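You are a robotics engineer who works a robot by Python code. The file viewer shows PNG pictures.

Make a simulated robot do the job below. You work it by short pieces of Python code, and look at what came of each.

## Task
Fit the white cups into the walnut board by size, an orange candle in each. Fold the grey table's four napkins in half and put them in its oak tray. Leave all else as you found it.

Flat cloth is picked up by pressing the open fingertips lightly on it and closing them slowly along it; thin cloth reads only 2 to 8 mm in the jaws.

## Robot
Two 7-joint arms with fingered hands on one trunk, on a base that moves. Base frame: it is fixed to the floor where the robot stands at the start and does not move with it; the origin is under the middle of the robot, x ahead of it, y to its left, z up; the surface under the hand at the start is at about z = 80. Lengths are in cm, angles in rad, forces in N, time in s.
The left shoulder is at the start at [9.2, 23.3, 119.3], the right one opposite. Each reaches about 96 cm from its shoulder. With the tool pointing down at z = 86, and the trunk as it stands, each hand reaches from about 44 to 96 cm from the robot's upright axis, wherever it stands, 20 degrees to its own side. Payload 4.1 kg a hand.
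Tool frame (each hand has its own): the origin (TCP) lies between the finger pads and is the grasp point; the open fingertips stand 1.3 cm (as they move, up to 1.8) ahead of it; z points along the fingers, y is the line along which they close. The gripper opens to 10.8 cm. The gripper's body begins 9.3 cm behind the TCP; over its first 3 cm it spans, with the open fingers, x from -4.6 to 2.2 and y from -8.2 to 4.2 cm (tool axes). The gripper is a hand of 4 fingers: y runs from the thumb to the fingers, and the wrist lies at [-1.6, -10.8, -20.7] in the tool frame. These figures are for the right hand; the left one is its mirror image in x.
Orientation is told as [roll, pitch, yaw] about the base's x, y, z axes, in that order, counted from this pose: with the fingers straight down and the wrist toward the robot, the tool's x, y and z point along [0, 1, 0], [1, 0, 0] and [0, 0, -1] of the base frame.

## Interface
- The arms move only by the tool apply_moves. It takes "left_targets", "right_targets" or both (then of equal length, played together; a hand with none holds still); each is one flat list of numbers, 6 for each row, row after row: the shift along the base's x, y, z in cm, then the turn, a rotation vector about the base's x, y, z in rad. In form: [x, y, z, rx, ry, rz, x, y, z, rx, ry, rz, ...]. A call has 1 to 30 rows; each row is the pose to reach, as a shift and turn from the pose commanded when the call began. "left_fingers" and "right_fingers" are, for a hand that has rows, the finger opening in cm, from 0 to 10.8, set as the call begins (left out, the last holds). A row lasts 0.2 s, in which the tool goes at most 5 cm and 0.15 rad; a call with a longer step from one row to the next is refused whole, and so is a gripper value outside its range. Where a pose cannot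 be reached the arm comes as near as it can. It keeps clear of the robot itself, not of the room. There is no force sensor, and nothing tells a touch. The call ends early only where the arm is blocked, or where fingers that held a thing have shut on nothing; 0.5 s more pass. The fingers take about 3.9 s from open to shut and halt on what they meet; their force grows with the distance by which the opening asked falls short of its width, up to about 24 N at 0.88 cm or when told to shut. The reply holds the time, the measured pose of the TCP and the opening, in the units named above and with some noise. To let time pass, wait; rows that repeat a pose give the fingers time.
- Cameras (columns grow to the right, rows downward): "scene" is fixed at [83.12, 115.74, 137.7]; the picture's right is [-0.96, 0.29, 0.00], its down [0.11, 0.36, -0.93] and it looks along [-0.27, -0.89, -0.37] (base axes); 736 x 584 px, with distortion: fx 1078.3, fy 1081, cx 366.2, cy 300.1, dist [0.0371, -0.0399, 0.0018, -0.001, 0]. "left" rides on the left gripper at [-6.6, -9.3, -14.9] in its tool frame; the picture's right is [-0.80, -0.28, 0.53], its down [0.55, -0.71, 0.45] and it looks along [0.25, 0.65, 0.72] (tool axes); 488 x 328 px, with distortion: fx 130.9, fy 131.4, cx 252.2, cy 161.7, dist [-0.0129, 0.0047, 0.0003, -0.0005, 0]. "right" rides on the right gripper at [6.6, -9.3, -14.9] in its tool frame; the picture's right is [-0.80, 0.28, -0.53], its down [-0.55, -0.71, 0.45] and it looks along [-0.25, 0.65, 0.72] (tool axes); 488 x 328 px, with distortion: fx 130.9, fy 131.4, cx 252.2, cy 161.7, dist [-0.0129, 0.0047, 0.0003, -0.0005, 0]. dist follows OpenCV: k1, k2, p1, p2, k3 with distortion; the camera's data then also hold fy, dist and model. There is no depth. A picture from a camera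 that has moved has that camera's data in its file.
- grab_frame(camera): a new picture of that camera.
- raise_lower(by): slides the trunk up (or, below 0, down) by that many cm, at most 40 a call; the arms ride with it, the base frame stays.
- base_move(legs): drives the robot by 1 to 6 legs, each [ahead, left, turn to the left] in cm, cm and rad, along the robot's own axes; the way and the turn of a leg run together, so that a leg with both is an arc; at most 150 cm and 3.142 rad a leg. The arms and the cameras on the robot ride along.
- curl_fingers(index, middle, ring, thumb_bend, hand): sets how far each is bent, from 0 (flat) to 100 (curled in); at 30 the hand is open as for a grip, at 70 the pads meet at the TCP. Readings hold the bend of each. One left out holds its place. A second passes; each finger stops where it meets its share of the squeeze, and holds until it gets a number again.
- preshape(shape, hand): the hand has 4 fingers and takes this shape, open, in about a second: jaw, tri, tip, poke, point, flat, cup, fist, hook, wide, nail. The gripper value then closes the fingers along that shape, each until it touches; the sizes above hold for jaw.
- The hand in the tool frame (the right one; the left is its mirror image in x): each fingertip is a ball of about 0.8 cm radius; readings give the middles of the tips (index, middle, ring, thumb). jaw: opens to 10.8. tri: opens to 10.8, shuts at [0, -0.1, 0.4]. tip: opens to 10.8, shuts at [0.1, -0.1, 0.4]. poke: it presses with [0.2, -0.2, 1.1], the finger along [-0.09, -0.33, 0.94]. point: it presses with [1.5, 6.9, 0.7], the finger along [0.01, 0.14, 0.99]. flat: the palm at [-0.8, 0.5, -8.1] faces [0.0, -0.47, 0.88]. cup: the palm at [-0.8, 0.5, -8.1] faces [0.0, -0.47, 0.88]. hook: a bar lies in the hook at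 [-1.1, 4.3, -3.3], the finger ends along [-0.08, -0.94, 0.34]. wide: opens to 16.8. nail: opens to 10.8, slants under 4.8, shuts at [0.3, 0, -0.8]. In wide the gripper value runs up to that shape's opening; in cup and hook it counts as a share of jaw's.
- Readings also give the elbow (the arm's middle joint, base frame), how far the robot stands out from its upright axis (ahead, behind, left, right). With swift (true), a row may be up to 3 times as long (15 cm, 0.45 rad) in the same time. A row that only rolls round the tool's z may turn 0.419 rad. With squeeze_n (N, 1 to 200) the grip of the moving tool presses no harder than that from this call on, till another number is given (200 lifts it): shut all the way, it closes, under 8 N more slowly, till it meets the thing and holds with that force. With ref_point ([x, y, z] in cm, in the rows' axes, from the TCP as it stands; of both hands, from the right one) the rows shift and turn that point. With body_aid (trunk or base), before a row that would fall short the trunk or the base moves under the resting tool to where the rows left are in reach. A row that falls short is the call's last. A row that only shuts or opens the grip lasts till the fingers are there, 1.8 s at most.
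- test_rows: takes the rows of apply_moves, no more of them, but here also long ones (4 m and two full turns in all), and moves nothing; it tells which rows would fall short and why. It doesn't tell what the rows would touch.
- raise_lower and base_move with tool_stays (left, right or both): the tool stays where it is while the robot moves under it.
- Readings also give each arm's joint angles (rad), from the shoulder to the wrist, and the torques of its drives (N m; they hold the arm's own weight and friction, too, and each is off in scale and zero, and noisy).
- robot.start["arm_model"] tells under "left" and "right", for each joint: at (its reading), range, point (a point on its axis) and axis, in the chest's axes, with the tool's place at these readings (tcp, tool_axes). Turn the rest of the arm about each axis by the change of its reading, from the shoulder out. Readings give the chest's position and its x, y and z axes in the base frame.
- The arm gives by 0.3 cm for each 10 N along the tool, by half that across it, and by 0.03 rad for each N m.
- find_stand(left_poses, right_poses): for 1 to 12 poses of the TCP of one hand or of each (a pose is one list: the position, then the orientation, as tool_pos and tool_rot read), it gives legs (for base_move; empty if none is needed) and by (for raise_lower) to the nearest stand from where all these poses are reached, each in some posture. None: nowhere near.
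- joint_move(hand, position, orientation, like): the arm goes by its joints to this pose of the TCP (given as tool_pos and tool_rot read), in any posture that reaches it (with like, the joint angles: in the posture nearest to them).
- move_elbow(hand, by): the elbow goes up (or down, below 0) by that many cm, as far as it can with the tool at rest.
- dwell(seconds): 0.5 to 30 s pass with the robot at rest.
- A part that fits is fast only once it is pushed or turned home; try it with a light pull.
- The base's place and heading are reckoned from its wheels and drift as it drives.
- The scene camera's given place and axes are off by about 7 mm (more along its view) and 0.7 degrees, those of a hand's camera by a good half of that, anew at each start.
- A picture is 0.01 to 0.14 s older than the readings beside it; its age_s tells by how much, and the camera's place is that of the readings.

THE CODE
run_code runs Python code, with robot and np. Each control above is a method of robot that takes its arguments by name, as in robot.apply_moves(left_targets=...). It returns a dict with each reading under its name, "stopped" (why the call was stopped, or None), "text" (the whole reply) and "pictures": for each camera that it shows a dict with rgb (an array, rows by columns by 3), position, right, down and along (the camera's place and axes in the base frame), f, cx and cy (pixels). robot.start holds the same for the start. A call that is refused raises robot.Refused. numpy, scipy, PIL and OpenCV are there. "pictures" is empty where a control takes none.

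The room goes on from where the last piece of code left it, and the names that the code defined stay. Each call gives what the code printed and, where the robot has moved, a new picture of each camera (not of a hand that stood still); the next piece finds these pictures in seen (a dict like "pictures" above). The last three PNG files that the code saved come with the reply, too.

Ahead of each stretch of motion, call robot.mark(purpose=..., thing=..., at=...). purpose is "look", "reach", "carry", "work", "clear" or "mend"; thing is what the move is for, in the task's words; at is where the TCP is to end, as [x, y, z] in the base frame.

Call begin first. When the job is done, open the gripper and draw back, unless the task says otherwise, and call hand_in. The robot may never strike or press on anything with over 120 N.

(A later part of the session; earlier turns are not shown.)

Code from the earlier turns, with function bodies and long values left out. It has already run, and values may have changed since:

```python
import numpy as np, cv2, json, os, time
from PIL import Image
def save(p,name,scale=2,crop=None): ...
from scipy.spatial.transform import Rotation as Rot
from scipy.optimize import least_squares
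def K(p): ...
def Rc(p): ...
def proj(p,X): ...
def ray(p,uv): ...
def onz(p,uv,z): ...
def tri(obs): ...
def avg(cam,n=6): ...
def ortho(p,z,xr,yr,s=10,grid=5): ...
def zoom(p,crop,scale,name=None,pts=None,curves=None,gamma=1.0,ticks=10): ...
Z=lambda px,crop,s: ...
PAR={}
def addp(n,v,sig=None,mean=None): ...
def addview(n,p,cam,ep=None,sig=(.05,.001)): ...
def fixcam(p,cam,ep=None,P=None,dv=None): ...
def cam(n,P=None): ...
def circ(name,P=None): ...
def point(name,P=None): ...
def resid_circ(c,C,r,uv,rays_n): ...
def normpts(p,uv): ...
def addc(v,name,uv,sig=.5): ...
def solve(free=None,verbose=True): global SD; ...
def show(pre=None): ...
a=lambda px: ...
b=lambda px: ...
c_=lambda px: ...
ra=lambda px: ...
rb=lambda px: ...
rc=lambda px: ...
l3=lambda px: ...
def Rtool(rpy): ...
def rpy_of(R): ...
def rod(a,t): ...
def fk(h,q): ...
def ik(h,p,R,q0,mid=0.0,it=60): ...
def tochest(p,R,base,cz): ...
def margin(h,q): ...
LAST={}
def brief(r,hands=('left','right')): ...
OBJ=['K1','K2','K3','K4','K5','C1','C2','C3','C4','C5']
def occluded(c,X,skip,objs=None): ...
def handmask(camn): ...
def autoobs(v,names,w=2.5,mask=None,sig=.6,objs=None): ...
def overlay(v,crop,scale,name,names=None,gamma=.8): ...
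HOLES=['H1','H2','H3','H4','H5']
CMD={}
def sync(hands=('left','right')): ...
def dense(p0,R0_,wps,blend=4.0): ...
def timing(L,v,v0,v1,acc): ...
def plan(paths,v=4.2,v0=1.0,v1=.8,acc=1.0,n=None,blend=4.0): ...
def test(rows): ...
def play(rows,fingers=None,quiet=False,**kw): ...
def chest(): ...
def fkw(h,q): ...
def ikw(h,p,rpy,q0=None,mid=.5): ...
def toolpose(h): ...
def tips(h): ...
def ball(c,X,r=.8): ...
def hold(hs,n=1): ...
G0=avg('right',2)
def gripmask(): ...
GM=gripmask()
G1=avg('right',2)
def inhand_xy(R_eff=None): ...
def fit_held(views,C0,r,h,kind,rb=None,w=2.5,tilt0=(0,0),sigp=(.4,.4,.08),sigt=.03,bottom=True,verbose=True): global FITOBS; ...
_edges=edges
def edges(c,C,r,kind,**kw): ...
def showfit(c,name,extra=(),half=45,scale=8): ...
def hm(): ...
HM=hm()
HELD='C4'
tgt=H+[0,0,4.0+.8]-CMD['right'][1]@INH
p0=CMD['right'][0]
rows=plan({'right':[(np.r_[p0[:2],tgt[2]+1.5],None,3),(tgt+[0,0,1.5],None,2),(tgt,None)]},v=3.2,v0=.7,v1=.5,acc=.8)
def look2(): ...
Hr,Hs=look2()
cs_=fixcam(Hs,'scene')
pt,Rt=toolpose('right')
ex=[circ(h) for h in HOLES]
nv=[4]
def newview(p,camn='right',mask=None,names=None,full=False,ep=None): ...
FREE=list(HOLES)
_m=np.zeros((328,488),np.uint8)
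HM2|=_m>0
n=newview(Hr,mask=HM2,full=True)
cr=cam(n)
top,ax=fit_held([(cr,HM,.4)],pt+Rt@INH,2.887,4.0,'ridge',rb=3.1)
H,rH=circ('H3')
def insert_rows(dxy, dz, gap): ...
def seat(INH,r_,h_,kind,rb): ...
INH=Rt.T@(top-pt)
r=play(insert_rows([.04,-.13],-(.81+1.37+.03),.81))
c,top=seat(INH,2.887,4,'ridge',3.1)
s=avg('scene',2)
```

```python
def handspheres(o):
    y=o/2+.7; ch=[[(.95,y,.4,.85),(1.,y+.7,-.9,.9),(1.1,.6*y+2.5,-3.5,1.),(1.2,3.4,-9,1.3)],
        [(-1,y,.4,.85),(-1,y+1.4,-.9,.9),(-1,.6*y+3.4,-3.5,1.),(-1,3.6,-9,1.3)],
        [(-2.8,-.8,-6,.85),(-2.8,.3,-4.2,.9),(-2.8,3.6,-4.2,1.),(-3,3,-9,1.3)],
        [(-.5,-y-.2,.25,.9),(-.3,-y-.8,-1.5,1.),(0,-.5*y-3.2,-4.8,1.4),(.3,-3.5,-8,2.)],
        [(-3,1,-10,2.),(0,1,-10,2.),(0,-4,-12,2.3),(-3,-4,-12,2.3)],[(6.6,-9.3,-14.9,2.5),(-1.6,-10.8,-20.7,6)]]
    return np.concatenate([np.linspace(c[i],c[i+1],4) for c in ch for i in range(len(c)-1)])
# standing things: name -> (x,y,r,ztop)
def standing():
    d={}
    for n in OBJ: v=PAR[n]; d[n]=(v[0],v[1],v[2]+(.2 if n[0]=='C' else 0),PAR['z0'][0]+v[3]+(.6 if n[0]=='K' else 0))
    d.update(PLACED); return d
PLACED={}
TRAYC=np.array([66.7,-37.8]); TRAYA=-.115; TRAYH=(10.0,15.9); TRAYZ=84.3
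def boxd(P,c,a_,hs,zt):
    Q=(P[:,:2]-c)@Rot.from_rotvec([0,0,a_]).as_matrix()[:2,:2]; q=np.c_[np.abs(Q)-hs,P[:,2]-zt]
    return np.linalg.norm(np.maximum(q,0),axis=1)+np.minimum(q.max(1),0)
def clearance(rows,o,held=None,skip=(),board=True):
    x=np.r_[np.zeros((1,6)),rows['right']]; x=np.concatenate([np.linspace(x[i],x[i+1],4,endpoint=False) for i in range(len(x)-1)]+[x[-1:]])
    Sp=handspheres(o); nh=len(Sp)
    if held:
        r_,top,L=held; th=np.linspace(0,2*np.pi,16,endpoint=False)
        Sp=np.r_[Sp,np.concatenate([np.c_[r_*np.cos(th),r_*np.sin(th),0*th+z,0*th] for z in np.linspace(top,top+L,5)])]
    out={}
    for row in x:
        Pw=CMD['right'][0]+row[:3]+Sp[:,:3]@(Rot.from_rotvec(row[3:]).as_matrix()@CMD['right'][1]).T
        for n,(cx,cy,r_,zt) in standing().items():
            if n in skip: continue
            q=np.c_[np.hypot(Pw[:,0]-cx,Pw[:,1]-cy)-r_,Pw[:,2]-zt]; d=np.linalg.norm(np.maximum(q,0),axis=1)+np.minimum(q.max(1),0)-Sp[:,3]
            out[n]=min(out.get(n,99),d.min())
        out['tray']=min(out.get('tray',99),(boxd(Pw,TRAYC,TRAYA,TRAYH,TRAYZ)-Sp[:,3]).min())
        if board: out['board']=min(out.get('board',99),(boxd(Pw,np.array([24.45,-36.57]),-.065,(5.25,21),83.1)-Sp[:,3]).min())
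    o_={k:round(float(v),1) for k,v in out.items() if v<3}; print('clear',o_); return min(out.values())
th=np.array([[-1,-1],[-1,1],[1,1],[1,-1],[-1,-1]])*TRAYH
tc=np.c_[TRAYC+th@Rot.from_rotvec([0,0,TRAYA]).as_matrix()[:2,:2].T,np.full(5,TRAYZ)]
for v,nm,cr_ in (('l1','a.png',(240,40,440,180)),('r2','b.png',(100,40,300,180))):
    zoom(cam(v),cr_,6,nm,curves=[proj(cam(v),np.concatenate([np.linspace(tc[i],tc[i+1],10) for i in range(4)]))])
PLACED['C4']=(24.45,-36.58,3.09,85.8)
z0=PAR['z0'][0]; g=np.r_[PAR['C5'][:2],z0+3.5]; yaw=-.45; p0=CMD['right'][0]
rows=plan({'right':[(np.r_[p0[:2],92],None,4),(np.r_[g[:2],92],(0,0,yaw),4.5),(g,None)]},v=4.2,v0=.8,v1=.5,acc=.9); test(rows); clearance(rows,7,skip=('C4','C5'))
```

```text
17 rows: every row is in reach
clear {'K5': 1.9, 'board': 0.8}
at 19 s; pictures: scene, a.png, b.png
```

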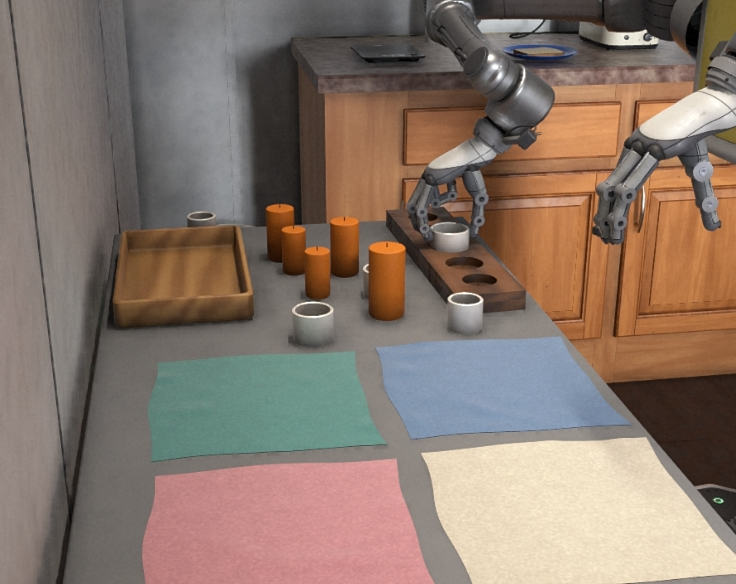

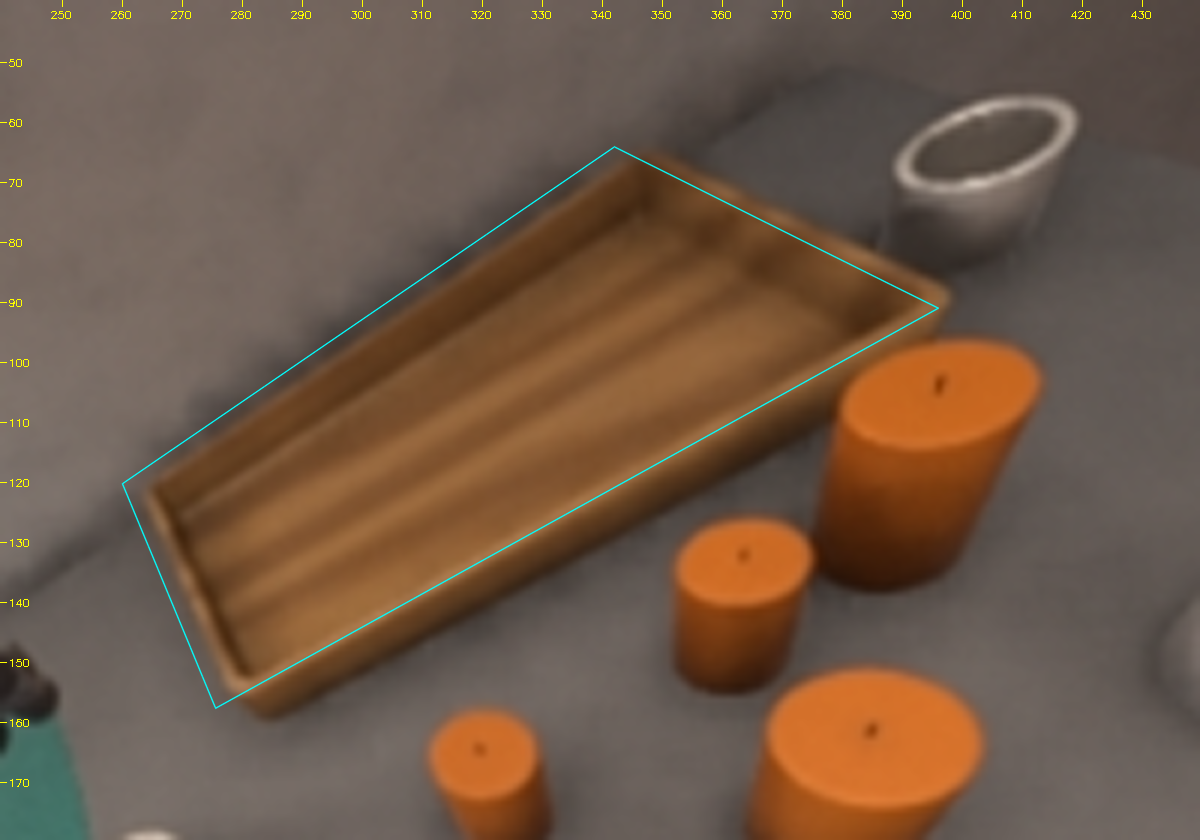

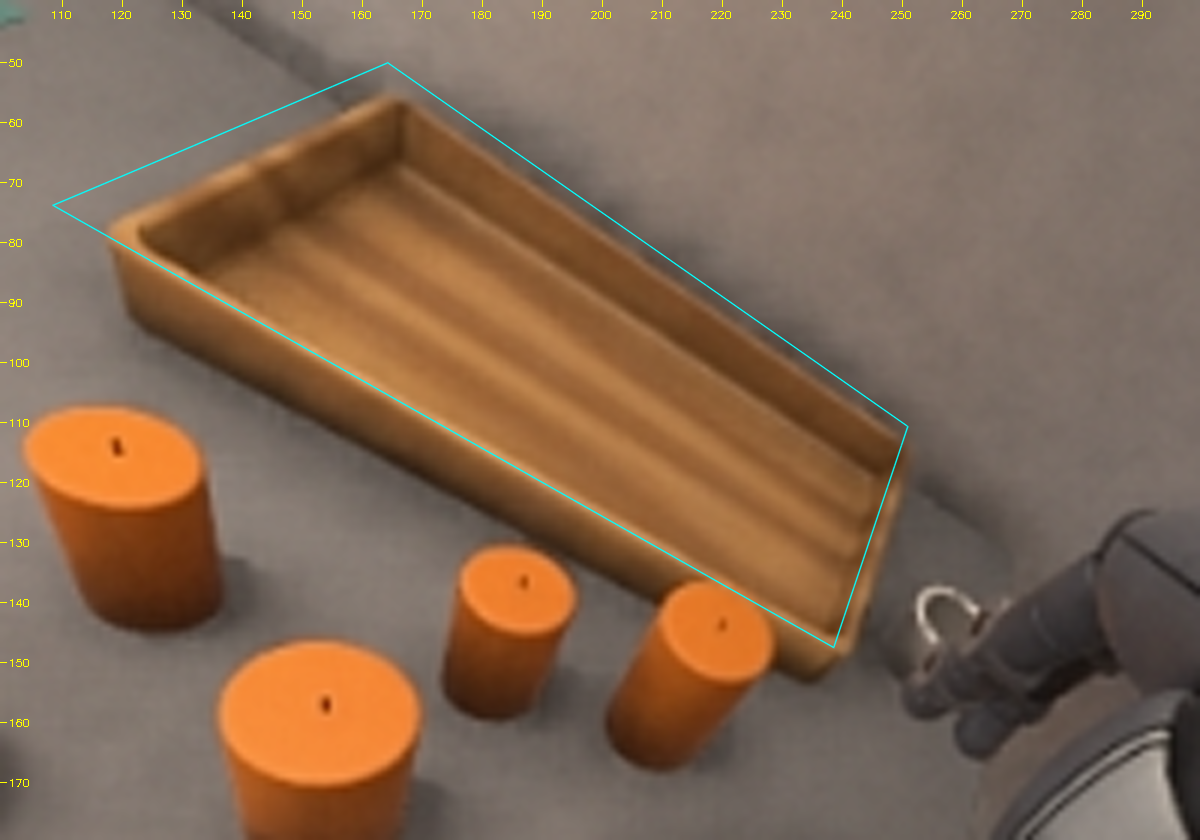

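```python
l1z=lambda px:Z(px,(240,40),6); r2z=lambda px:Z(px,(100,40),6); sz=lambda px:Z(px,(100,195),8)
TC={}
for n,o in dict(FL=[('l1',l1z((143,486))),('r2',r2z((398,92))),('s0',sz((102,862)))],NL=[('l1',l1z((232,697))),('r2',r2z((103,232))),('s0',sz((1228,795)))],
                NR=[('l1',l1z((958,292))),('r2',r2z((848,657))),('s0',sz((1120,246)))],FR=[('l1',l1z((645,143))),('r2',r2z((915,445))),('s0',sz((180,290)))]).items():
    TC[n],e=tri([(cam(v),uv) for v,uv in o]); print(n,TC[n].round(1),e)
cs4=np.array([TC[k] for k in ('FL','NL','NR','FR')]); TRAYC=cs4.mean(0)[:2]; TRAYZ=cs4[:,2].mean()
dl=(TC['FL']+TC['NL']-TC['FR']-TC['NR'])[:2]/2; dw=(TC['FL']+TC['FR']-TC['NL']-TC['NR'])[:2]/2
TRAYA=np.arctan2(-dl[0],dl[1]); TRAYH=(np.linalg.norm(dw)/2,np.linalg.norm(dl)/2); print(TRAYC,TRAYA,TRAYH,TRAYZ)
assert clearance(rows,7.2,skip=('C4','C5'),board=False)>1
robot.mark(purpose='clear',thing='large white cup',at=p0.round(1).tolist())
r=play(hold('right',1),{'right':7.2})
assert r['right_opening']>6.6
robot.mark(purpose='reach',thing='small white cup behind the tray',at=g.round(1).tolist())
r=play(rows)
G0=avg('right',2); HELD='C5'
c=fixcam(G0,'right'); top,ax=fit_held([(c,HM,.4)],circ('C5')[0],PAR['C5'][2],4.0,'ridge',rb=2.39,bottom=False,sigt=.005,sigp=(.4,.4,.02))
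pt,Rt=toolpose('right'); print('in hand',Rt.T@(top-pt)); showfit(c,'a.png',half=55);
```

```text
FL [ 77.3 -24.2  84. ] [array([0., 0.]), array([ 0.1, -0.1]), array([0.1, 0.1])]
NL [ 58.7 -22.   84. ] [array([ 0.4, -0. ]), array([-1.2, -0.3]), array([-1.1, -0.2])]
NR [ 55.  -53.4  84. ] [array([0.4, 0.7]), array([-0.1, -0.1]), array([-0.9, -0.8])]
FR [ 73.6 -55.5  84.1] [array([-0.1,  0.3]), array([-0.1,  0.2]), array([-0.5, -0.8])]
[ 66.13740304 -38.75682604] -0.11554059887531834 (np.float64(9.379696078716448), np.float64(15.795636709137867)) 84.02468099990747
clear {'K5': 1.9, 'tray': 3.0}
t=20.6 stopped=None base=[-24.53, -18.32, 0.003]
 right pos [24.62, -36.69, 85.19] rot [-0.002, -0.002, -0.255] open 7.21 bend [43.0, 43.0, 96.0, 43.0] q [ 1.27  1.04 -1.44  2.28 -2.41  1.52 -1.28]
   err right [-0.08  0.02 -0.  ] [-0.002 -0.001 -0.005]
t=24.6 stopped=None base=[-24.53, -18.32, 0.003]
 right pos [60.32, -59.19, 83.74] rot [-0.002, 0.0, -0.449] open 7.21 bend [43.0, 43.0, 95.0, 43.0] q [ 1.24  0.82 -1.32  0.64 -1.92  0.83 -2.44]
   err right [ 0.01 -0.05 -0.08] [-0.002  0.001  0.001]
held top [ 60.4  -59.23  84.31] tilt [-0. -0.] bottom [ 60.4  -59.23  80.31] [(26, 0.07)]
in hand [-0.00229645  0.09160512 -0.57178795]
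at 25 s; pictures: scene, right, a.png
```

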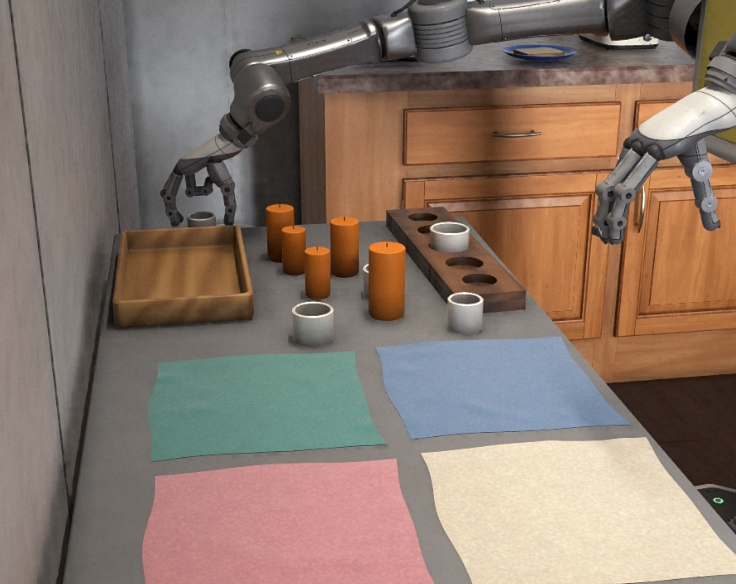

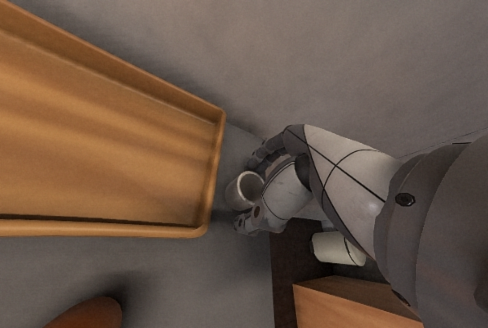

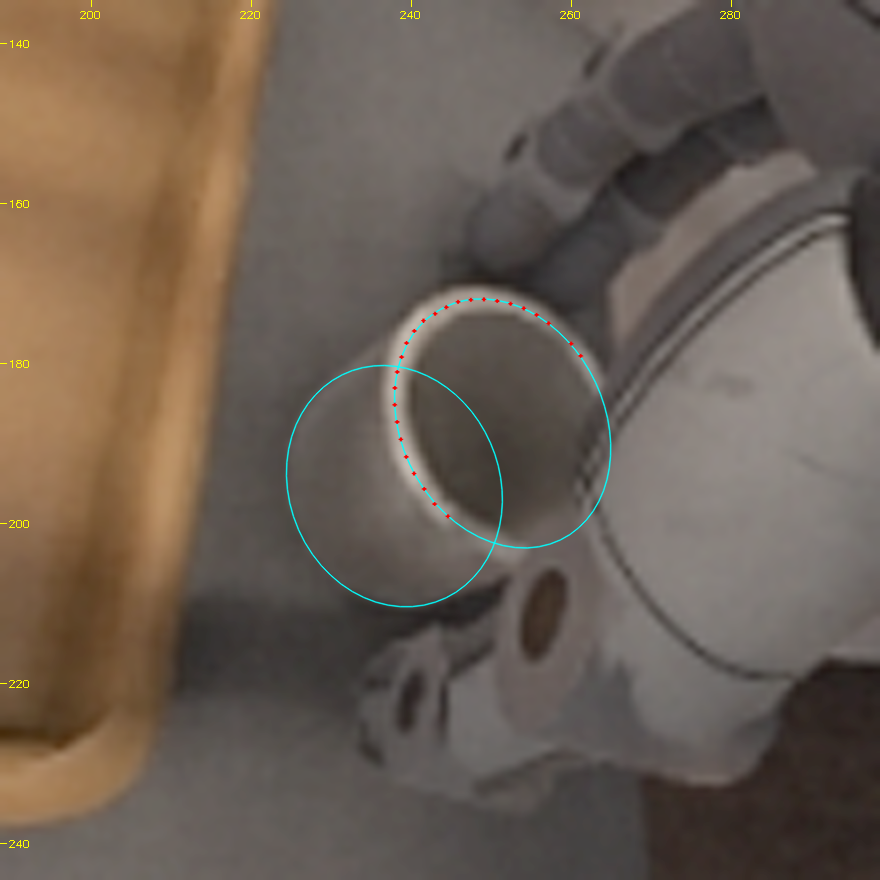

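```python
DEPTH=1.27
def spec(n):
    v=PAR[n]
    return (v[2],4.0,'ridge',v[2]+.21) if n[0]=='C' else (v[2],v[3],'top',v[2]+.03)
def grip(n):
    global INH,HELD
    HELD=n; r_,h_,kind,rb=spec(n)
    r=play(hold('right',1),{'right':0},squeeze_n=10); print(' tips',r['right_fingertips'])
    c=fixcam(avg('right',2),'right'); top,ax=fit_held([(c,HM,.4)],circ(n)[0],r_,h_,kind,rb=rb,bottom=False,sigt=.005,sigp=(.4,.4,.02))
    pt,Rt=toolpose('right'); INH=Rt.T@(top-pt); print(' in hand',INH.round(2)); OBJ.remove(n)
    assert abs(r['right_opening']-(2*rb-.7))<.6
def hover(H,h_,yaw,gap=.8): return H+[0,0,h_+gap]-Rtool([0,0,yaw])@INH
def align(n,hole,full=True):
    global INH,Hr,Hs,cr,cs_
    r_,h_,kind,rb=spec(n); Hr,Hs=look2(); v=newview(Hr,mask=HM2,full=full); cr=cam(v); cs_=fixcam(Hs,'scene'); pt,Rt=toolpose('right'); print(' view corr',PAR['v_'+v].round(3))
    H,rH=circ(hole); ex=[circ(h) for h in FREE]
    fit_held([(cs_,None,.4)],pt+Rt@INH,r_,h_,kind,rb=rb,sigp=(.3,.1,.1)); b_=showfit(cs_,None,ex,50,7)
    top,ax=fit_held([(cr,HM,.4)],pt+Rt@INH,r_,h_,kind,rb=rb,sigp=(.3,.3,.05)); a_=showfit(cr,None,ex,50,7)
    Image.fromarray(np.concatenate([a_,b_],1)).save('a.png')
    print(' in hand',(Rt.T@(top-pt)).round(2),'was',INH.round(2)); INH=Rt.T@(top-pt)
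    off=H-(top-h_*ax); print(' offset bottom',off.round(2),'top',(H-top)[:2].round(2),'cmd-err',(pt-CMD['right'][0]).round(2)); return off,(H-top)[:2]
grip('C5')
yaw=-.25; tgt=hover(circ('H5')[0],4,yaw); p0=CMD['right'][0]
rows=plan({'right':[(np.r_[p0[:2],89.5],None,3.5),(np.r_[tgt[:2],89.5],(0,0,yaw),2),(tgt,None)]},v=4,v0=.7,v1=.5,acc=.8); test(rows)
assert clearance(rows,4.1,held=(2.39,-.55,4))>.6
robot.mark(purpose='carry',thing='small white cup to the right small hole',at=(tgt-[0,0,2.1]).round(1).tolist())
r=play(rows); off,offt=align('C5','H5')
```

```text
t=26.7 stopped=None base=[-24.53, -18.32, 0.003]
 right pos [60.32, -59.16, 83.78] rot [-0.002, 0.0, -0.449] open 4.05 bend [56.0, 55.0, 99.0, 55.0] q [ 1.24  0.82 -1.32  0.64 -1.92  0.83 -2.44]
   err right [ 0.01 -0.02 -0.04] [-0.002  0.001  0.001]
 tips [[0.91, 2.71, 0.44], [-0.89, 2.8, 0.45], [-2.71, -0.75, -6.63], [-0.27, -2.99, 0.29]]
held top [ 60.18 -59.1   84.31] tilt [-0.001  0.   ] bottom [ 60.17 -59.1   80.31] [(27, 0.12)]
 in hand [-0.01 -0.16 -0.53]
15 rows: every row is in reach
clear {'tray': 2.7, 'board': 0.8}
t=30.2 stopped=None base=[-24.53, -18.32, 0.003]
 right pos [23.53, -52.13, 87.4] rot [0.0, 0.0, -0.255] open 4.01 bend [57.0, 55.0, 100.0, 55.0] q [ 1.16  1.54 -1.41  2.31 -2.37  1.13 -1.58]
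   err right [-0.06 -0.01  0.03] [-0.    -0.    -0.005]
 view corr [-0.041 -0.031  0.008  0.    -0.    -0.   ]
held top [ 23.49 -52.07  87.84] tilt [ 0.007 -0.03 ] bottom [ 23.61 -52.05  83.85] [(7, 0.36), (20, 0.31)]
held top [ 23.27 -52.33  87.93] tilt [0.01  0.011] bottom [ 23.23 -52.29  83.93] [(17, 0.17), (14, 0.17)]
 in hand [-0.26 -0.2  -0.53] was [-0.01 -0.16 -0.53]
 offset bottom [ 0.19  0.2  -0.82] top [0.15 0.24] cmd-err [-0.06 -0.01  0.03]
at 30 s; pictures: scene, right, a.png
```

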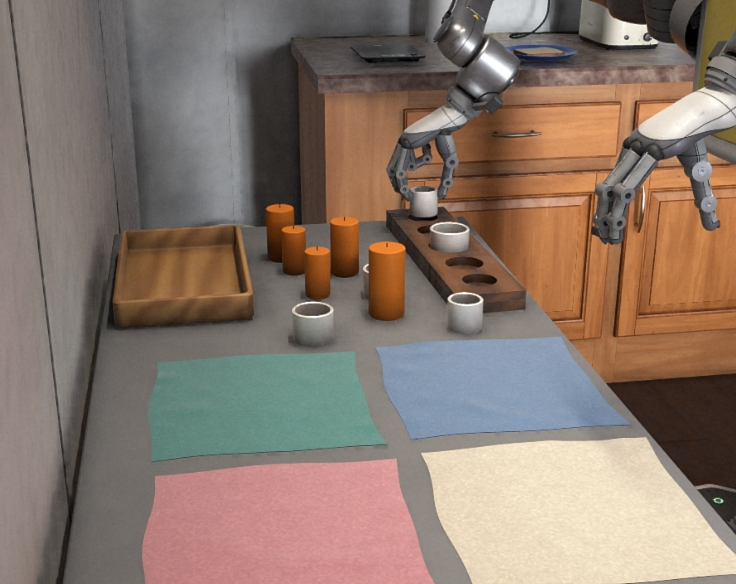

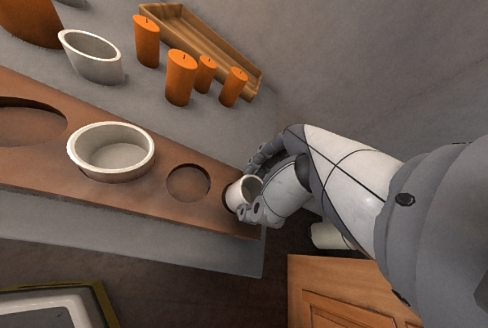

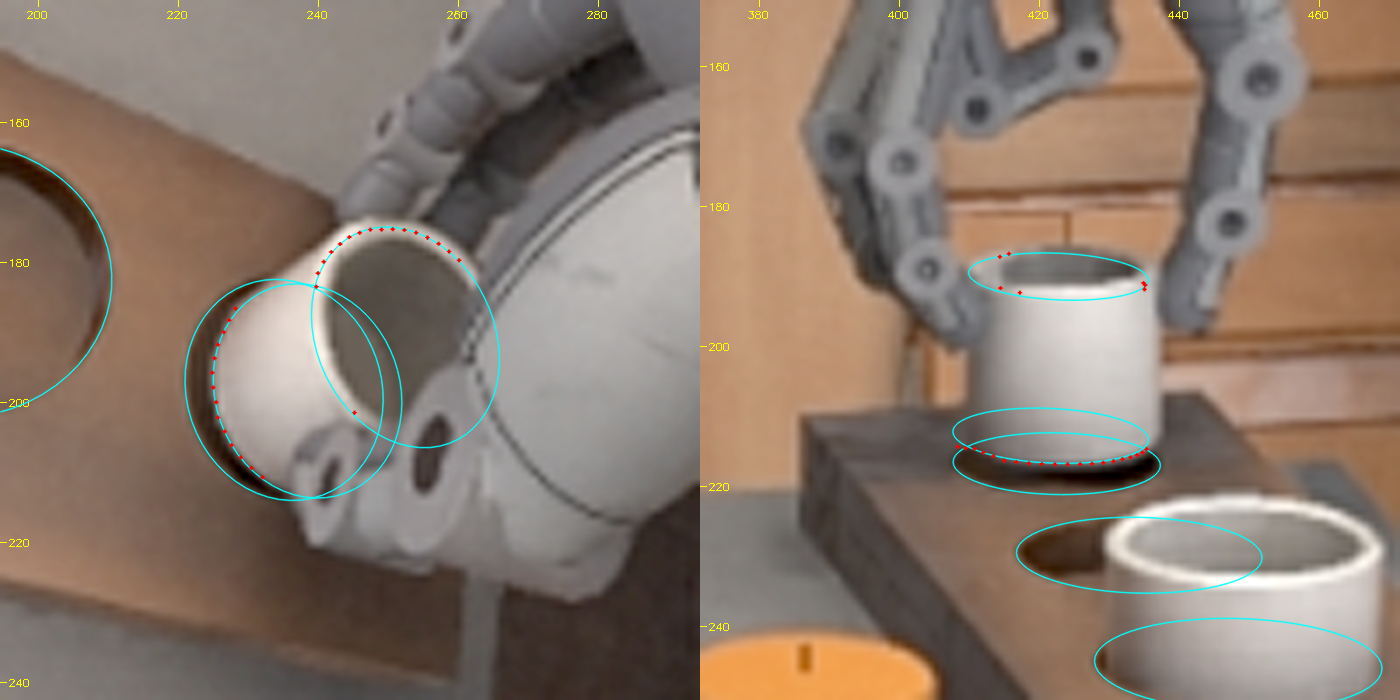

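```python
print(LAST['right_fingertips'])
r=play(insert_rows([.19,.21],-(.82+DEPTH),.82))
c,top=seat(INH,*spec('C5')); print('want rim z',circ('H5')[0][2]-DEPTH+4, 'hole',circ('H5')[0].round(2))
def scenezoom(X,name='a.png'):
    s=avg('scene',2); u=proj(fixcam(s,'scene'),X).astype(int); zoom(s,(u[0]-60,u[1]-55,u[0]+60,u[1]+45),7,name,gamma=.7,ticks=20)
scenezoom(top)
```

```text
[[0.91, 2.56, 0.4], [-0.92, 2.85, 0.44], [-2.74, -0.45, -7.01], [-0.17, -3.09, 0.33]]
t=31.7 stopped=None base=[-24.53, -18.32, 0.003]
 right pos [23.7, -51.87, 85.45] rot [0.0, -0.003, -0.253] open 4.03 bend [57.0, 55.0, 100.0, 55.0] q [ 1.12  1.5  -1.42  2.29 -2.42  1.13 -1.55]
   err right [-0.08  0.04  0.17] [-0.001 -0.003 -0.003]
held top [ 23.45 -52.14  85.98] tilt [0.    0.017] bottom [ 23.39 -52.14  81.98] [(25, 0.15)]
in-hand now [-0.32 -0.17 -0.53] was [-0.26 -0.2  -0.53] tips [[0.91, 2.56, 0.4], [-0.89, 2.81, 0.43], [-2.74, -0.45, -7.01], [-0.17, -3.09, 0.33]]
want rim z 85.83580407673978 hole [ 23.42 -52.09  83.11]
at 32 s; pictures: scene, right, a.png
```

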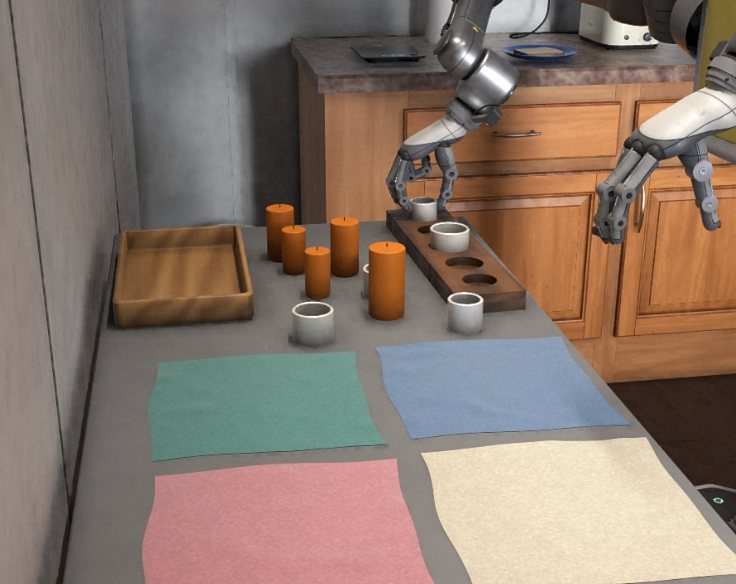

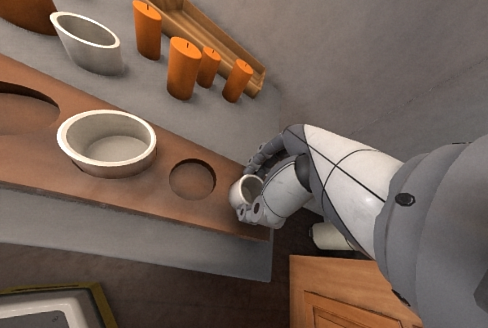

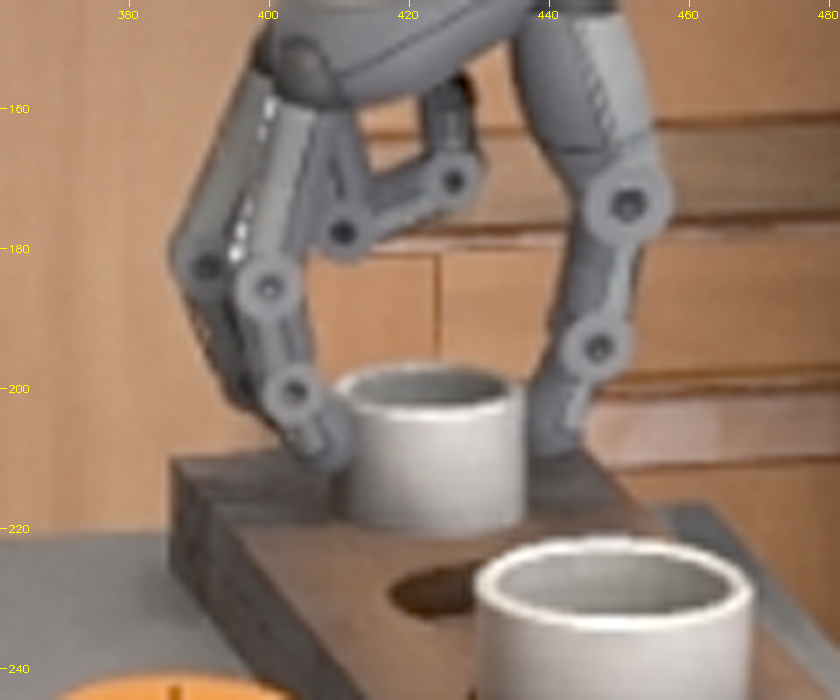

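```python
PLACED['C5']=(23.42,-52.1,2.39,85.9); FREE=['H1','H2','H4']
def reach_rows(n,yaw,zc,dz,via=None,b0=4,b1=4.5):
    g=np.r_[PAR[n][:2],PAR['z0'][0]+PAR[n][3]-dz]; g[:2]+=Rtool([0,0,yaw])[:2,1]*.12; p0=CMD['right'][0]
    wps=[(np.r_[p0[:2],zc],None,b0)]+([(np.r_[via,zc],None,8)] if via is not None else [])+[(np.r_[g[:2],zc],(0,0,yaw),b1),(g,None)]
    return g,plan({'right':wps},v=4.2,v0=.8,v1=.5,acc=.9)
for yaw in (-.4,-.25,-.1,0.05,.2,.35):
    g,rows=reach_rows('C3',yaw,92,.5); print(yaw,end=' '); clearance(rows,7.0,skip=('C3','C5'),board=False)
```

```text
-0.4 clear {'K1': 2.9, 'K2': 1.1, 'K3': 1.9}
-0.25 clear {'K2': 0.6, 'K3': 1.9}
-0.1 clear {'K2': 0.4, 'K3': 1.9}
0.05 clear {'K1': 2.7, 'K2': 0.7, 'K3': 1.9}
0.2 clear {'K1': 2.1, 'K2': 1.2, 'K3': 2.0}
0.35 clear {'K1': 1.5, 'K2': 1.9, 'K3': 2.1}
at 32 s; pictures: none, as the robot has not moved
```

```python
def release(thing,o):
    robot.mark(purpose='clear',thing=thing,at=CMD['right'][0].round(1).tolist())
    r=play(hold('right',1),{'right':o}); assert r['right_opening']>o-.7
def precheck(n):
    global HELD; HELD=n; r_,h_,kind,rb=spec(n)
    c=fixcam(avg('right',2),'right'); top,ax=fit_held([(c,HM,.4)],circ(n)[0],r_,h_,kind,rb=rb,bottom=False,sigt=.005,sigp=(.4,.4,.02))
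    pt,Rt=toolpose('right'); d=Rt.T@(top-pt); print(' open hand',d.round(2)); assert np.abs(d[:2]).max()<.45
def ok(rows): 
    assert 'every row is in reach' in test(rows)['text']
g,rows=reach_rows('C3',.27,92,.5); ok(rows); assert clearance(rows,7.0,skip=('C3','C5'),board=False)>1.2
release('small white cup',7.0)
robot.mark(purpose='reach',thing='medium white cup among the candles',at=g.round(1).tolist())
r=play(rows); precheck('C3'); grip('C3')
yaw=-.1; tgt=hover(circ('H4')[0],4,yaw); p0=CMD['right'][0]
rows=plan({'right':[(np.r_[p0[:2],90.8],None,3),([28,-30,90.8],(0,0,.1),6),(np.r_[tgt[:2],90.8],(0,0,yaw),2),(tgt,None)]},v=3.6,v0=.7,v1=.5,acc=.8); ok(rows)
assert clearance(rows,4.8,held=(2.75,-.5,4))>.6
robot.mark(purpose='carry',thing='medium white cup to the right medium hole',at=(tgt-[0,0,2.1]).round(1).tolist())
r=play(rows); off,offt=align('C3','H4'); print(LAST['right_fingertips'])
```

```text
14 rows: every row is in reach
clear {'K1': 1.8, 'K2': 1.5, 'K3': 2.0}
t=33.3 stopped=None base=[-24.53, -18.32, 0.003]
 right pos [23.7, -51.88, 85.29] rot [0.0, 0.0, -0.255] open 7.02 bend [44.0, 44.0, 95.0, 44.0] q [ 1.12  1.5  -1.42  2.29 -2.43  1.13 -1.54]
   err right [-0.08  0.03  0.01] [-0.    -0.    -0.005]
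t=37.1 stopped=None base=[-24.53, -18.32, 0.003]
 right pos [38.8, -26.27, 83.9] rot [-0.002, -0.002, 0.265] open 7.04 bend [44.0, 44.0, 95.0, 44.0] q [ 1.32  0.84 -1.42  1.74 -2.27  1.   -2.  ]
   err right [ 0.01 -0.01  0.08] [-0.001 -0.002 -0.005]
held top [ 38.6  -26.3   84.32] tilt [-0.    -0.002] bottom [ 38.6  -26.3   80.32] [(25, 0.17)]
 open hand [ 0.02 -0.2  -0.42]
t=38.8 stopped=None base=[-24.53, -18.32, 0.003]
 right pos [38.78, -26.26, 83.88] rot [0.0, -0.002, 0.265] open 4.71 bend [54.0, 53.0, 98.0, 53.0] q [ 1.32  0.84 -1.42  1.74 -2.27  1.   -2.  ]
   err right [-0.01 -0.    0.06] [ 0.001 -0.002 -0.005]
 tips [[1.0, 2.86, 0.41], [-0.85, 3.14, 0.39], [-2.7, -0.82, -6.43], [-0.28, -3.41, 0.31]]
held top [ 38.53 -26.27  84.32] tilt [-0.    -0.001] bottom [ 38.53 -26.28  80.32] [(26, 0.14)]
 in hand [ 0.05 -0.25 -0.44]
13 rows: every row is in reach
clear {'K1': 1.8, 'K2': 1.8, 'C4': 1.5, 'C5': 2.2, 'board': 0.9}
t=42.7 stopped=None base=[-24.53, -18.32, 0.003]
 right pos [24.13, -44.77, 87.46] rot [0.0, -0.003, -0.103] open 4.59 bend [54.0, 53.0, 100.0, 52.0] q [ 1.22  1.37 -1.41  2.33 -2.38  1.21 -1.58]
   err right [-0.02  0.03 -0.  ] [-0.    -0.003 -0.003]
 view corr [ 0.025 -0.004  0.018 -0.     0.     0.   ]
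held top [ 23.96 -44.69  87.94] tilt [-0.026 -0.009] bottom [ 23.99 -44.79  83.94] [(22, 0.38), (12, 0.87)]
held top [ 23.88 -44.75  87.9 ] tilt [-0.006  0.004] bottom [ 23.86 -44.77  83.9 ] [(26, 0.11), (14, 0.1)]
 in hand [-0.   -0.25 -0.44] was [ 0.05 -0.25 -0.44]
 offset bottom [ 0.04  0.04 -0.8 ] top [0.02 0.01] cmd-err [-0.02  0.03 -0.  ]
[[1.0, 2.86, 0.41], [-0.9, 3.16, 0.44], [-2.72, -0.46, -7.11], [-0.28, -3.41, 0.31]]
at 43 s; pictures: scene, right, a.png
```

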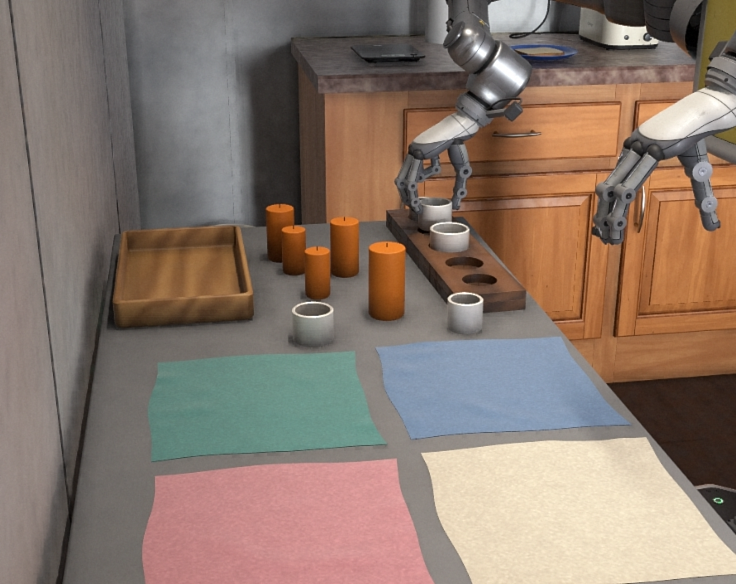

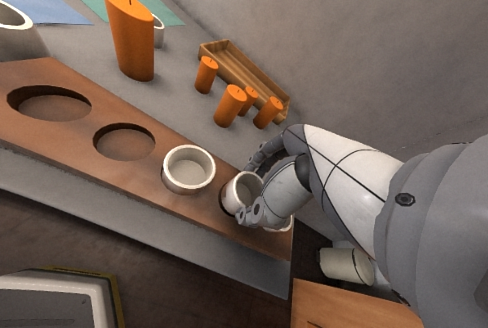

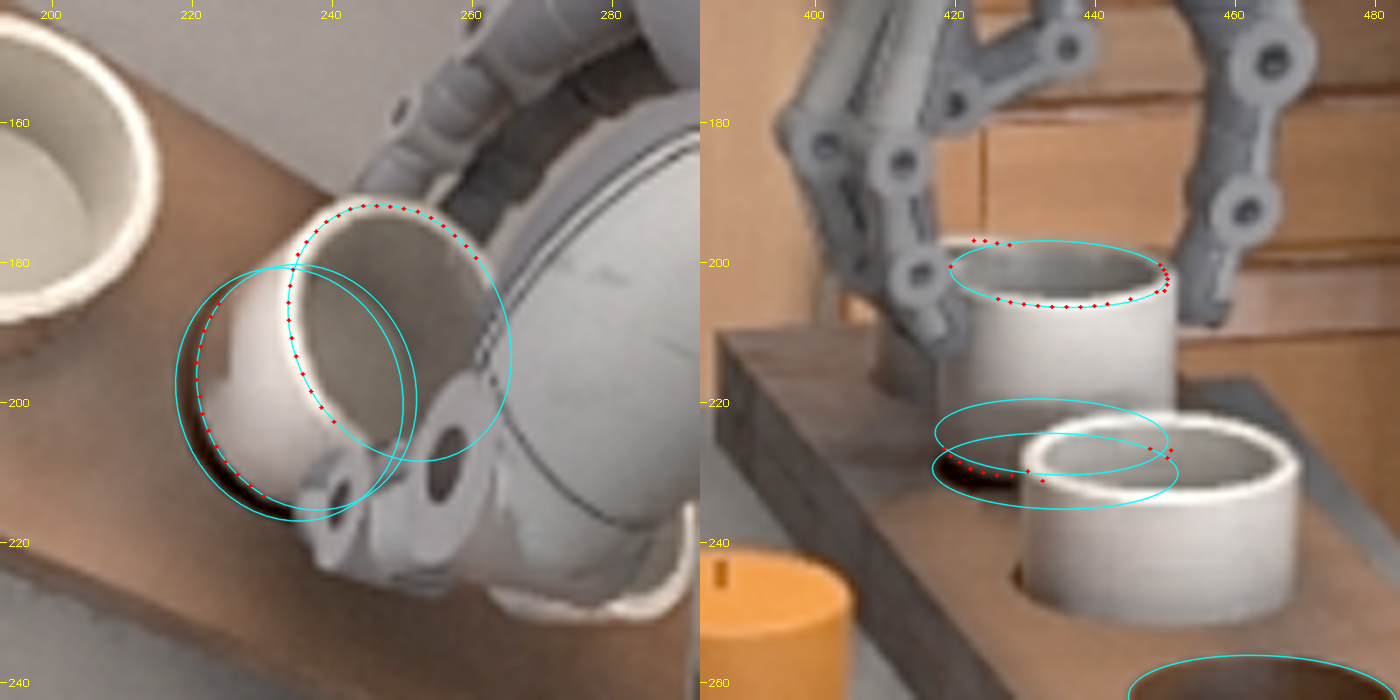

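```python
def insert(n,hole,off,offt,depth=DEPTH):
    d=off[:2]*.7+offt*.3+[.04,0]
    r=play(insert_rows(d,off[2]-depth,-off[2])); c,top=seat(INH,*spec(n)); H=circ(hole)[0]; want=H[2]-depth+spec(n)[1]
    print(' top',top.round(2),'want',H[:2].round(2),round(want,2)); assert top[2]-want<.3 and np.linalg.norm(top[:2]-H[:2])<.3
    PLACED[n]=(top[0],top[1],spec(n)[3],top[2]+(.6 if n[0]=='K' else 0))
insert('C3','H4',off,offt); FREE=['H1','H2']
g,rows=reach_rows('C1',-.05,93.6,.5); ok(rows); assert clearance(rows,7.0,skip=('C3','C1'),board=False)>1.0
release('medium white cup',7.0)
robot.mark(purpose='reach',thing='second medium white cup',at=g.round(1).tolist())
r=play(rows); precheck('C1'); grip('C1')
yaw=-.1; tgt=hover(circ('H2')[0],4,yaw); p0=CMD['right'][0]
rows=plan({'right':[(np.r_[p0[:2],96],None,5),(np.r_[tgt[:2],96],(0,0,yaw),6),(tgt,None)]},v=4,v0=.7,v1=.5,acc=.8); ok(rows)
assert clearance(rows,4.8,held=(2.75,-.5,4))>.6
robot.mark(purpose='carry',thing='medium white cup to the left medium hole',at=(tgt-[0,0,2.1]).round(1).tolist())
r=play(rows); off,offt=align('C1','H2'); print(LAST['right_fingertips'])
```

```text
t=44.2 stopped=None base=[-24.53, -18.32, 0.003]
 right pos [24.17, -44.68, 85.49] rot [0.0, -0.003, -0.103] open 4.61 bend [54.0, 53.0, 100.0, 53.0] q [ 1.18  1.34 -1.42  2.31 -2.44  1.2  -1.56]
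   err right [-0.05  0.09  0.09] [-0.    -0.003 -0.003]
held top [ 23.9  -44.63  85.91] tilt [-0.003  0.001] bottom [ 23.9  -44.64  81.91] [(26, 0.08)]
in-hand now [ 0.02 -0.27 -0.42] was [-0.   -0.25 -0.44] tips [[1.0, 2.86, 0.41], [-0.96, 3.2, 0.33], [-2.72, -0.46, -7.11], [-0.28, -3.41, 0.31]]
 top [ 23.9  -44.63  85.91] want [ 23.9  -44.73] 85.84
17 rows: every row is in reach
clear {'K1': 1.8}
t=45.8 stopped=None base=[-24.53, -18.32, 0.003]
 right pos [24.14, -44.72, 85.42] rot [0.0, -0.003, -0.103] open 7.04 bend [44.0, 44.0, 95.0, 44.0] q [ 1.18  1.35 -1.42  2.32 -2.44  1.2  -1.56]
   err right [-0.08  0.05  0.02] [-0.    -0.003 -0.003]
t=50.2 stopped=None base=[-24.53, -18.32, 0.003]
 right pos [52.19, -13.54, 83.83] rot [0.0, -0.004, -0.058] open 7.04 bend [44.0, 44.0, 95.0, 44.0] q [ 1.43  0.32 -1.38  0.95 -2.21  1.07 -1.98]
   err right [-0.04 -0.01  0.02] [-0.    -0.004 -0.008]
held top [ 52.09 -13.52  84.31] tilt [-0.    -0.001] bottom [ 52.09 -13.52  80.31] [(23, 0.11)]
 open hand [ 0.01 -0.1  -0.48]
t=52.1 stopped=None base=[-24.53, -18.32, 0.003]
 right pos [52.19, -13.54, 83.82] rot [0.0, -0.004, -0.058] open 4.81 bend [53.0, 53.0, 99.0, 52.0] q [ 1.43  0.32 -1.38  0.95 -2.21  1.07 -1.98]
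   err right [-0.04 -0.01  0.01] [-0.    -0.004 -0.008]
 tips [[0.93, 3.09, 0.46], [-0.89, 3.08, 0.43], [-2.71, -0.72, -6.58], [-0.23, -3.34, 0.25]]
held top [ 52.03 -13.47  84.31] tilt [-0.    -0.001] bottom [ 52.03 -13.48  80.31] [(25, 0.09)]
 in hand [ 0.06 -0.16 -0.49]
16 rows: every row is in reach
clear {'K1': 1.9, 'C4': 2.3, 'board': 0.8}
t=55.8 stopped=None base=[-24.53, -18.32, 0.003]
 right pos [25.07, -28.53, 87.46] rot [0.002, 0.0, -0.099] open 4.75 bend [53.0, 53.0, 100.0, 52.0] q [ 1.38  0.86 -1.44  2.22 -2.35  1.53 -1.33]
   err right [-0.04 -0.06  0.04] [ 0.002 -0.     0.001]
 view corr [ 0.007 -0.009  0.023 -0.     0.     0.   ]
held top [ 24.91 -28.42  87.91] tilt [0.017 0.007] bottom [ 24.88 -28.35  83.91] [(22, 0.29), (21, 0.64)]
held top [ 24.89 -28.47  87.95] tilt [ 0.001 -0.003] bottom [ 24.9  -28.47  83.95] [(27, 0.11), (14, 0.11)]
 in hand [ 0.04 -0.19 -0.49] was [ 0.06 -0.16 -0.49]
 offset bottom [ 0.05  0.06 -0.85] top [0.06 0.06] cmd-err [-0.04 -0.06  0.04]
[[0.9, 3.02, 0.34], [-0.89, 3.08, 0.43], [-2.62, -0.5, -7.11], [-0.33, -3.42, 0.29]]
at 56 s; pictures: scene, right, a.png
```

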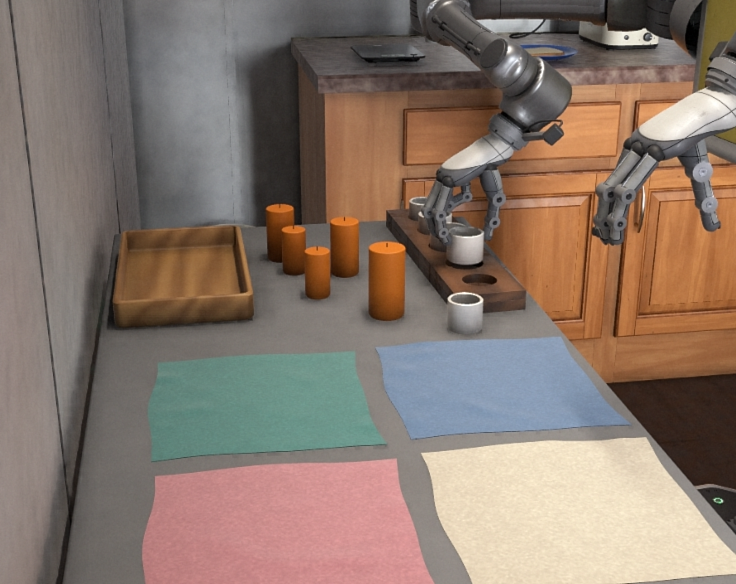

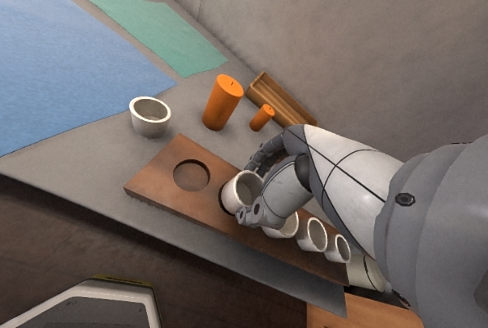

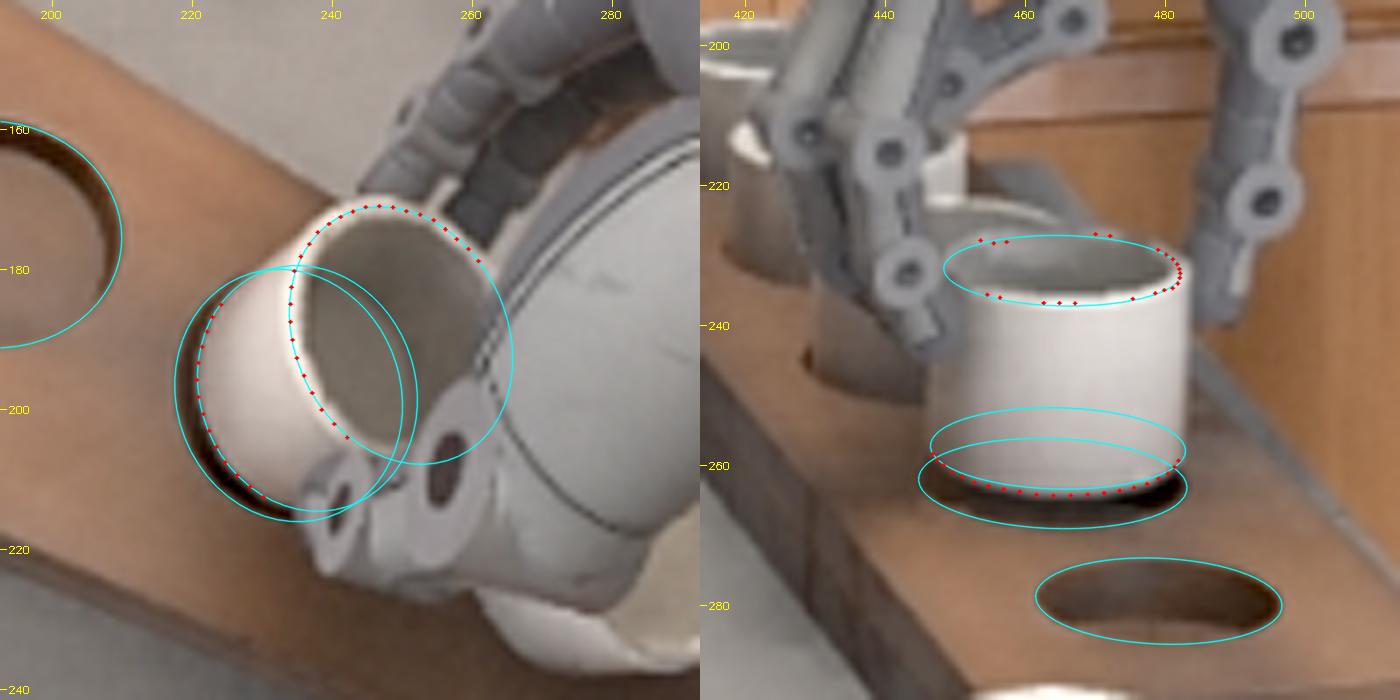

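```python
insert('C1','H2',off,offt); FREE=['H1']
g,rows=reach_rows('C2',-.05,89.5,.5,b0=2.5,b1=3); ok(rows); assert clearance(rows,6.6,skip=('C2','C1'),board=False)>1.0
clearance(rows,6.6,skip=('C2',))
release('medium white cup',6.6)
robot.mark(purpose='reach',thing='second small white cup',at=g.round(1).tolist())
r=play(rows); precheck('C2'); grip('C2')
yaw=-.05; tgt=hover(circ('H1')[0],4,yaw); p0=CMD['right'][0]
rows=plan({'right':[(np.r_[p0[:2],89.2],None,2),(np.r_[tgt[:2],89.2],(0,0,yaw),2),(tgt,None)]},v=3.2,v0=.7,v1=.5,acc=.8); ok(rows)
assert clearance(rows,4.1,held=(2.39,-.5,4))>.55
robot.mark(purpose='carry',thing='small white cup to the left small hole',at=(tgt-[0,0,2.1]).round(1).tolist())
r=play(rows); off,offt=align('C2','H1'); print(LAST['right_fingertips'])
```

```text
t=57.3 stopped=None base=[-24.53, -18.32, 0.003]
 right pos [25.12, -28.39, 85.42] rot [0.002, 0.0, -0.099] open 4.76 bend [53.0, 53.0, 100.0, 52.0] q [ 1.34  0.84 -1.46  2.2  -2.4   1.52 -1.32]
   err right [-0.08  0.02  0.13] [ 0.002 -0.     0.001]
held top [ 24.9  -28.3   85.94] tilt [ 0.003 -0.004] bottom [ 24.92 -28.29  81.94] [(27, 0.08)]
in-hand now [ 0.07 -0.22 -0.52] was [ 0.04 -0.19 -0.49] tips [[0.9, 3.02, 0.34], [-0.89, 3.08, 0.43], [-2.62, -0.5, -7.11], [-0.33, -3.42, 0.29]]
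 top [ 24.9  -28.3   85.94] want [ 24.95 -28.41] 85.83
10 rows: every row is in reach
clear {'K1': 1.8}
clear {'K1': 1.8, 'C1': 0.3, 'board': 0.9}
t=58.7 stopped=None base=[-24.53, -18.32, 0.003]
 right pos [25.12, -28.39, 85.39] rot [0.002, 0.0, -0.099] open 6.65 bend [46.0, 46.0, 96.0, 45.0] q [ 1.34  0.84 -1.46  2.2  -2.4   1.52 -1.32]
   err right [-0.08  0.02  0.1 ] [ 0.002 -0.     0.001]
t=61.2 stopped=None base=[-24.53, -18.32, 0.003]
 right pos [31.32, -11.5, 83.84] rot [0.0, -0.005, -0.054] open 6.67 bend [46.0, 46.0, 95.0, 45.0] q [ 1.42  0.41 -1.44  1.72 -2.36  1.48 -1.41]
   err right [-0.11  0.02  0.02] [-0.    -0.005 -0.004]
held top [ 31.23 -11.49  84.32] tilt [-0.001 -0.   ] bottom [ 31.23 -11.49  80.32] [(28, 0.16)]
 open hand [ 0.01 -0.09 -0.48]
t=63.1 stopped=None base=[-24.53, -18.32, 0.003]
 right pos [31.39, -11.51, 83.85] rot [0.002, -0.005, -0.054] open 4.16 bend [56.0, 55.0, 99.0, 55.0] q [ 1.42  0.41 -1.44  1.72 -2.36  1.48 -1.41]
   err right [-0.04  0.01  0.03] [ 0.002 -0.005 -0.004]
 tips [[0.93, 2.6, 0.44], [-0.86, 2.87, 0.38], [-2.76, -0.73, -6.53], [-0.24, -3.12, 0.29]]
held top [ 31.25 -11.48  84.32] tilt [-0.  0.] bottom [ 31.25 -11.48  80.32] [(26, 0.19)]
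 in hand [ 0.02 -0.14 -0.47]
8 rows: every row is in reach
clear {'C1': 2.1, 'board': 0.8}
t=65.2 stopped=None base=[-24.53, -18.32, 0.003]
 right pos [25.54, -21.07, 87.48] rot [0.002, -0.005, -0.054] open 4.03 bend [56.0, 56.0, 100.0, 55.0] q [ 1.41  0.66 -1.43  2.1  -2.34  1.58 -1.32]
   err right [-0.03 -0.    0.05] [ 0.002 -0.005 -0.004]
 view corr [ 0.015 -0.004  0.    -0.     0.     0.   ]
held top [ 25.35 -21.01  87.96] tilt [-0.034 -0.   ] bottom [ 25.35 -21.15  83.96] [(34, 0.24), (20, 0.65)]
held top [ 25.33 -21.03  87.95] tilt [-0.022 -0.002] bottom [ 25.34 -21.12  83.95] [(28, 0.18), (15, 0.13)]
 in hand [ 0.03 -0.21 -0.47] was [ 0.02 -0.14 -0.47]
 offset bottom [ 0.09  0.08 -0.86] top [ 0.1  -0.01] cmd-err [-0.03 -0.    0.05]
[[0.93, 2.6, 0.44], [-0.91, 2.75, 0.33], [-2.72, -0.59, -7.09], [-0.24, -3.12, 0.29]]
at 65 s; pictures: scene, right, a.png
```

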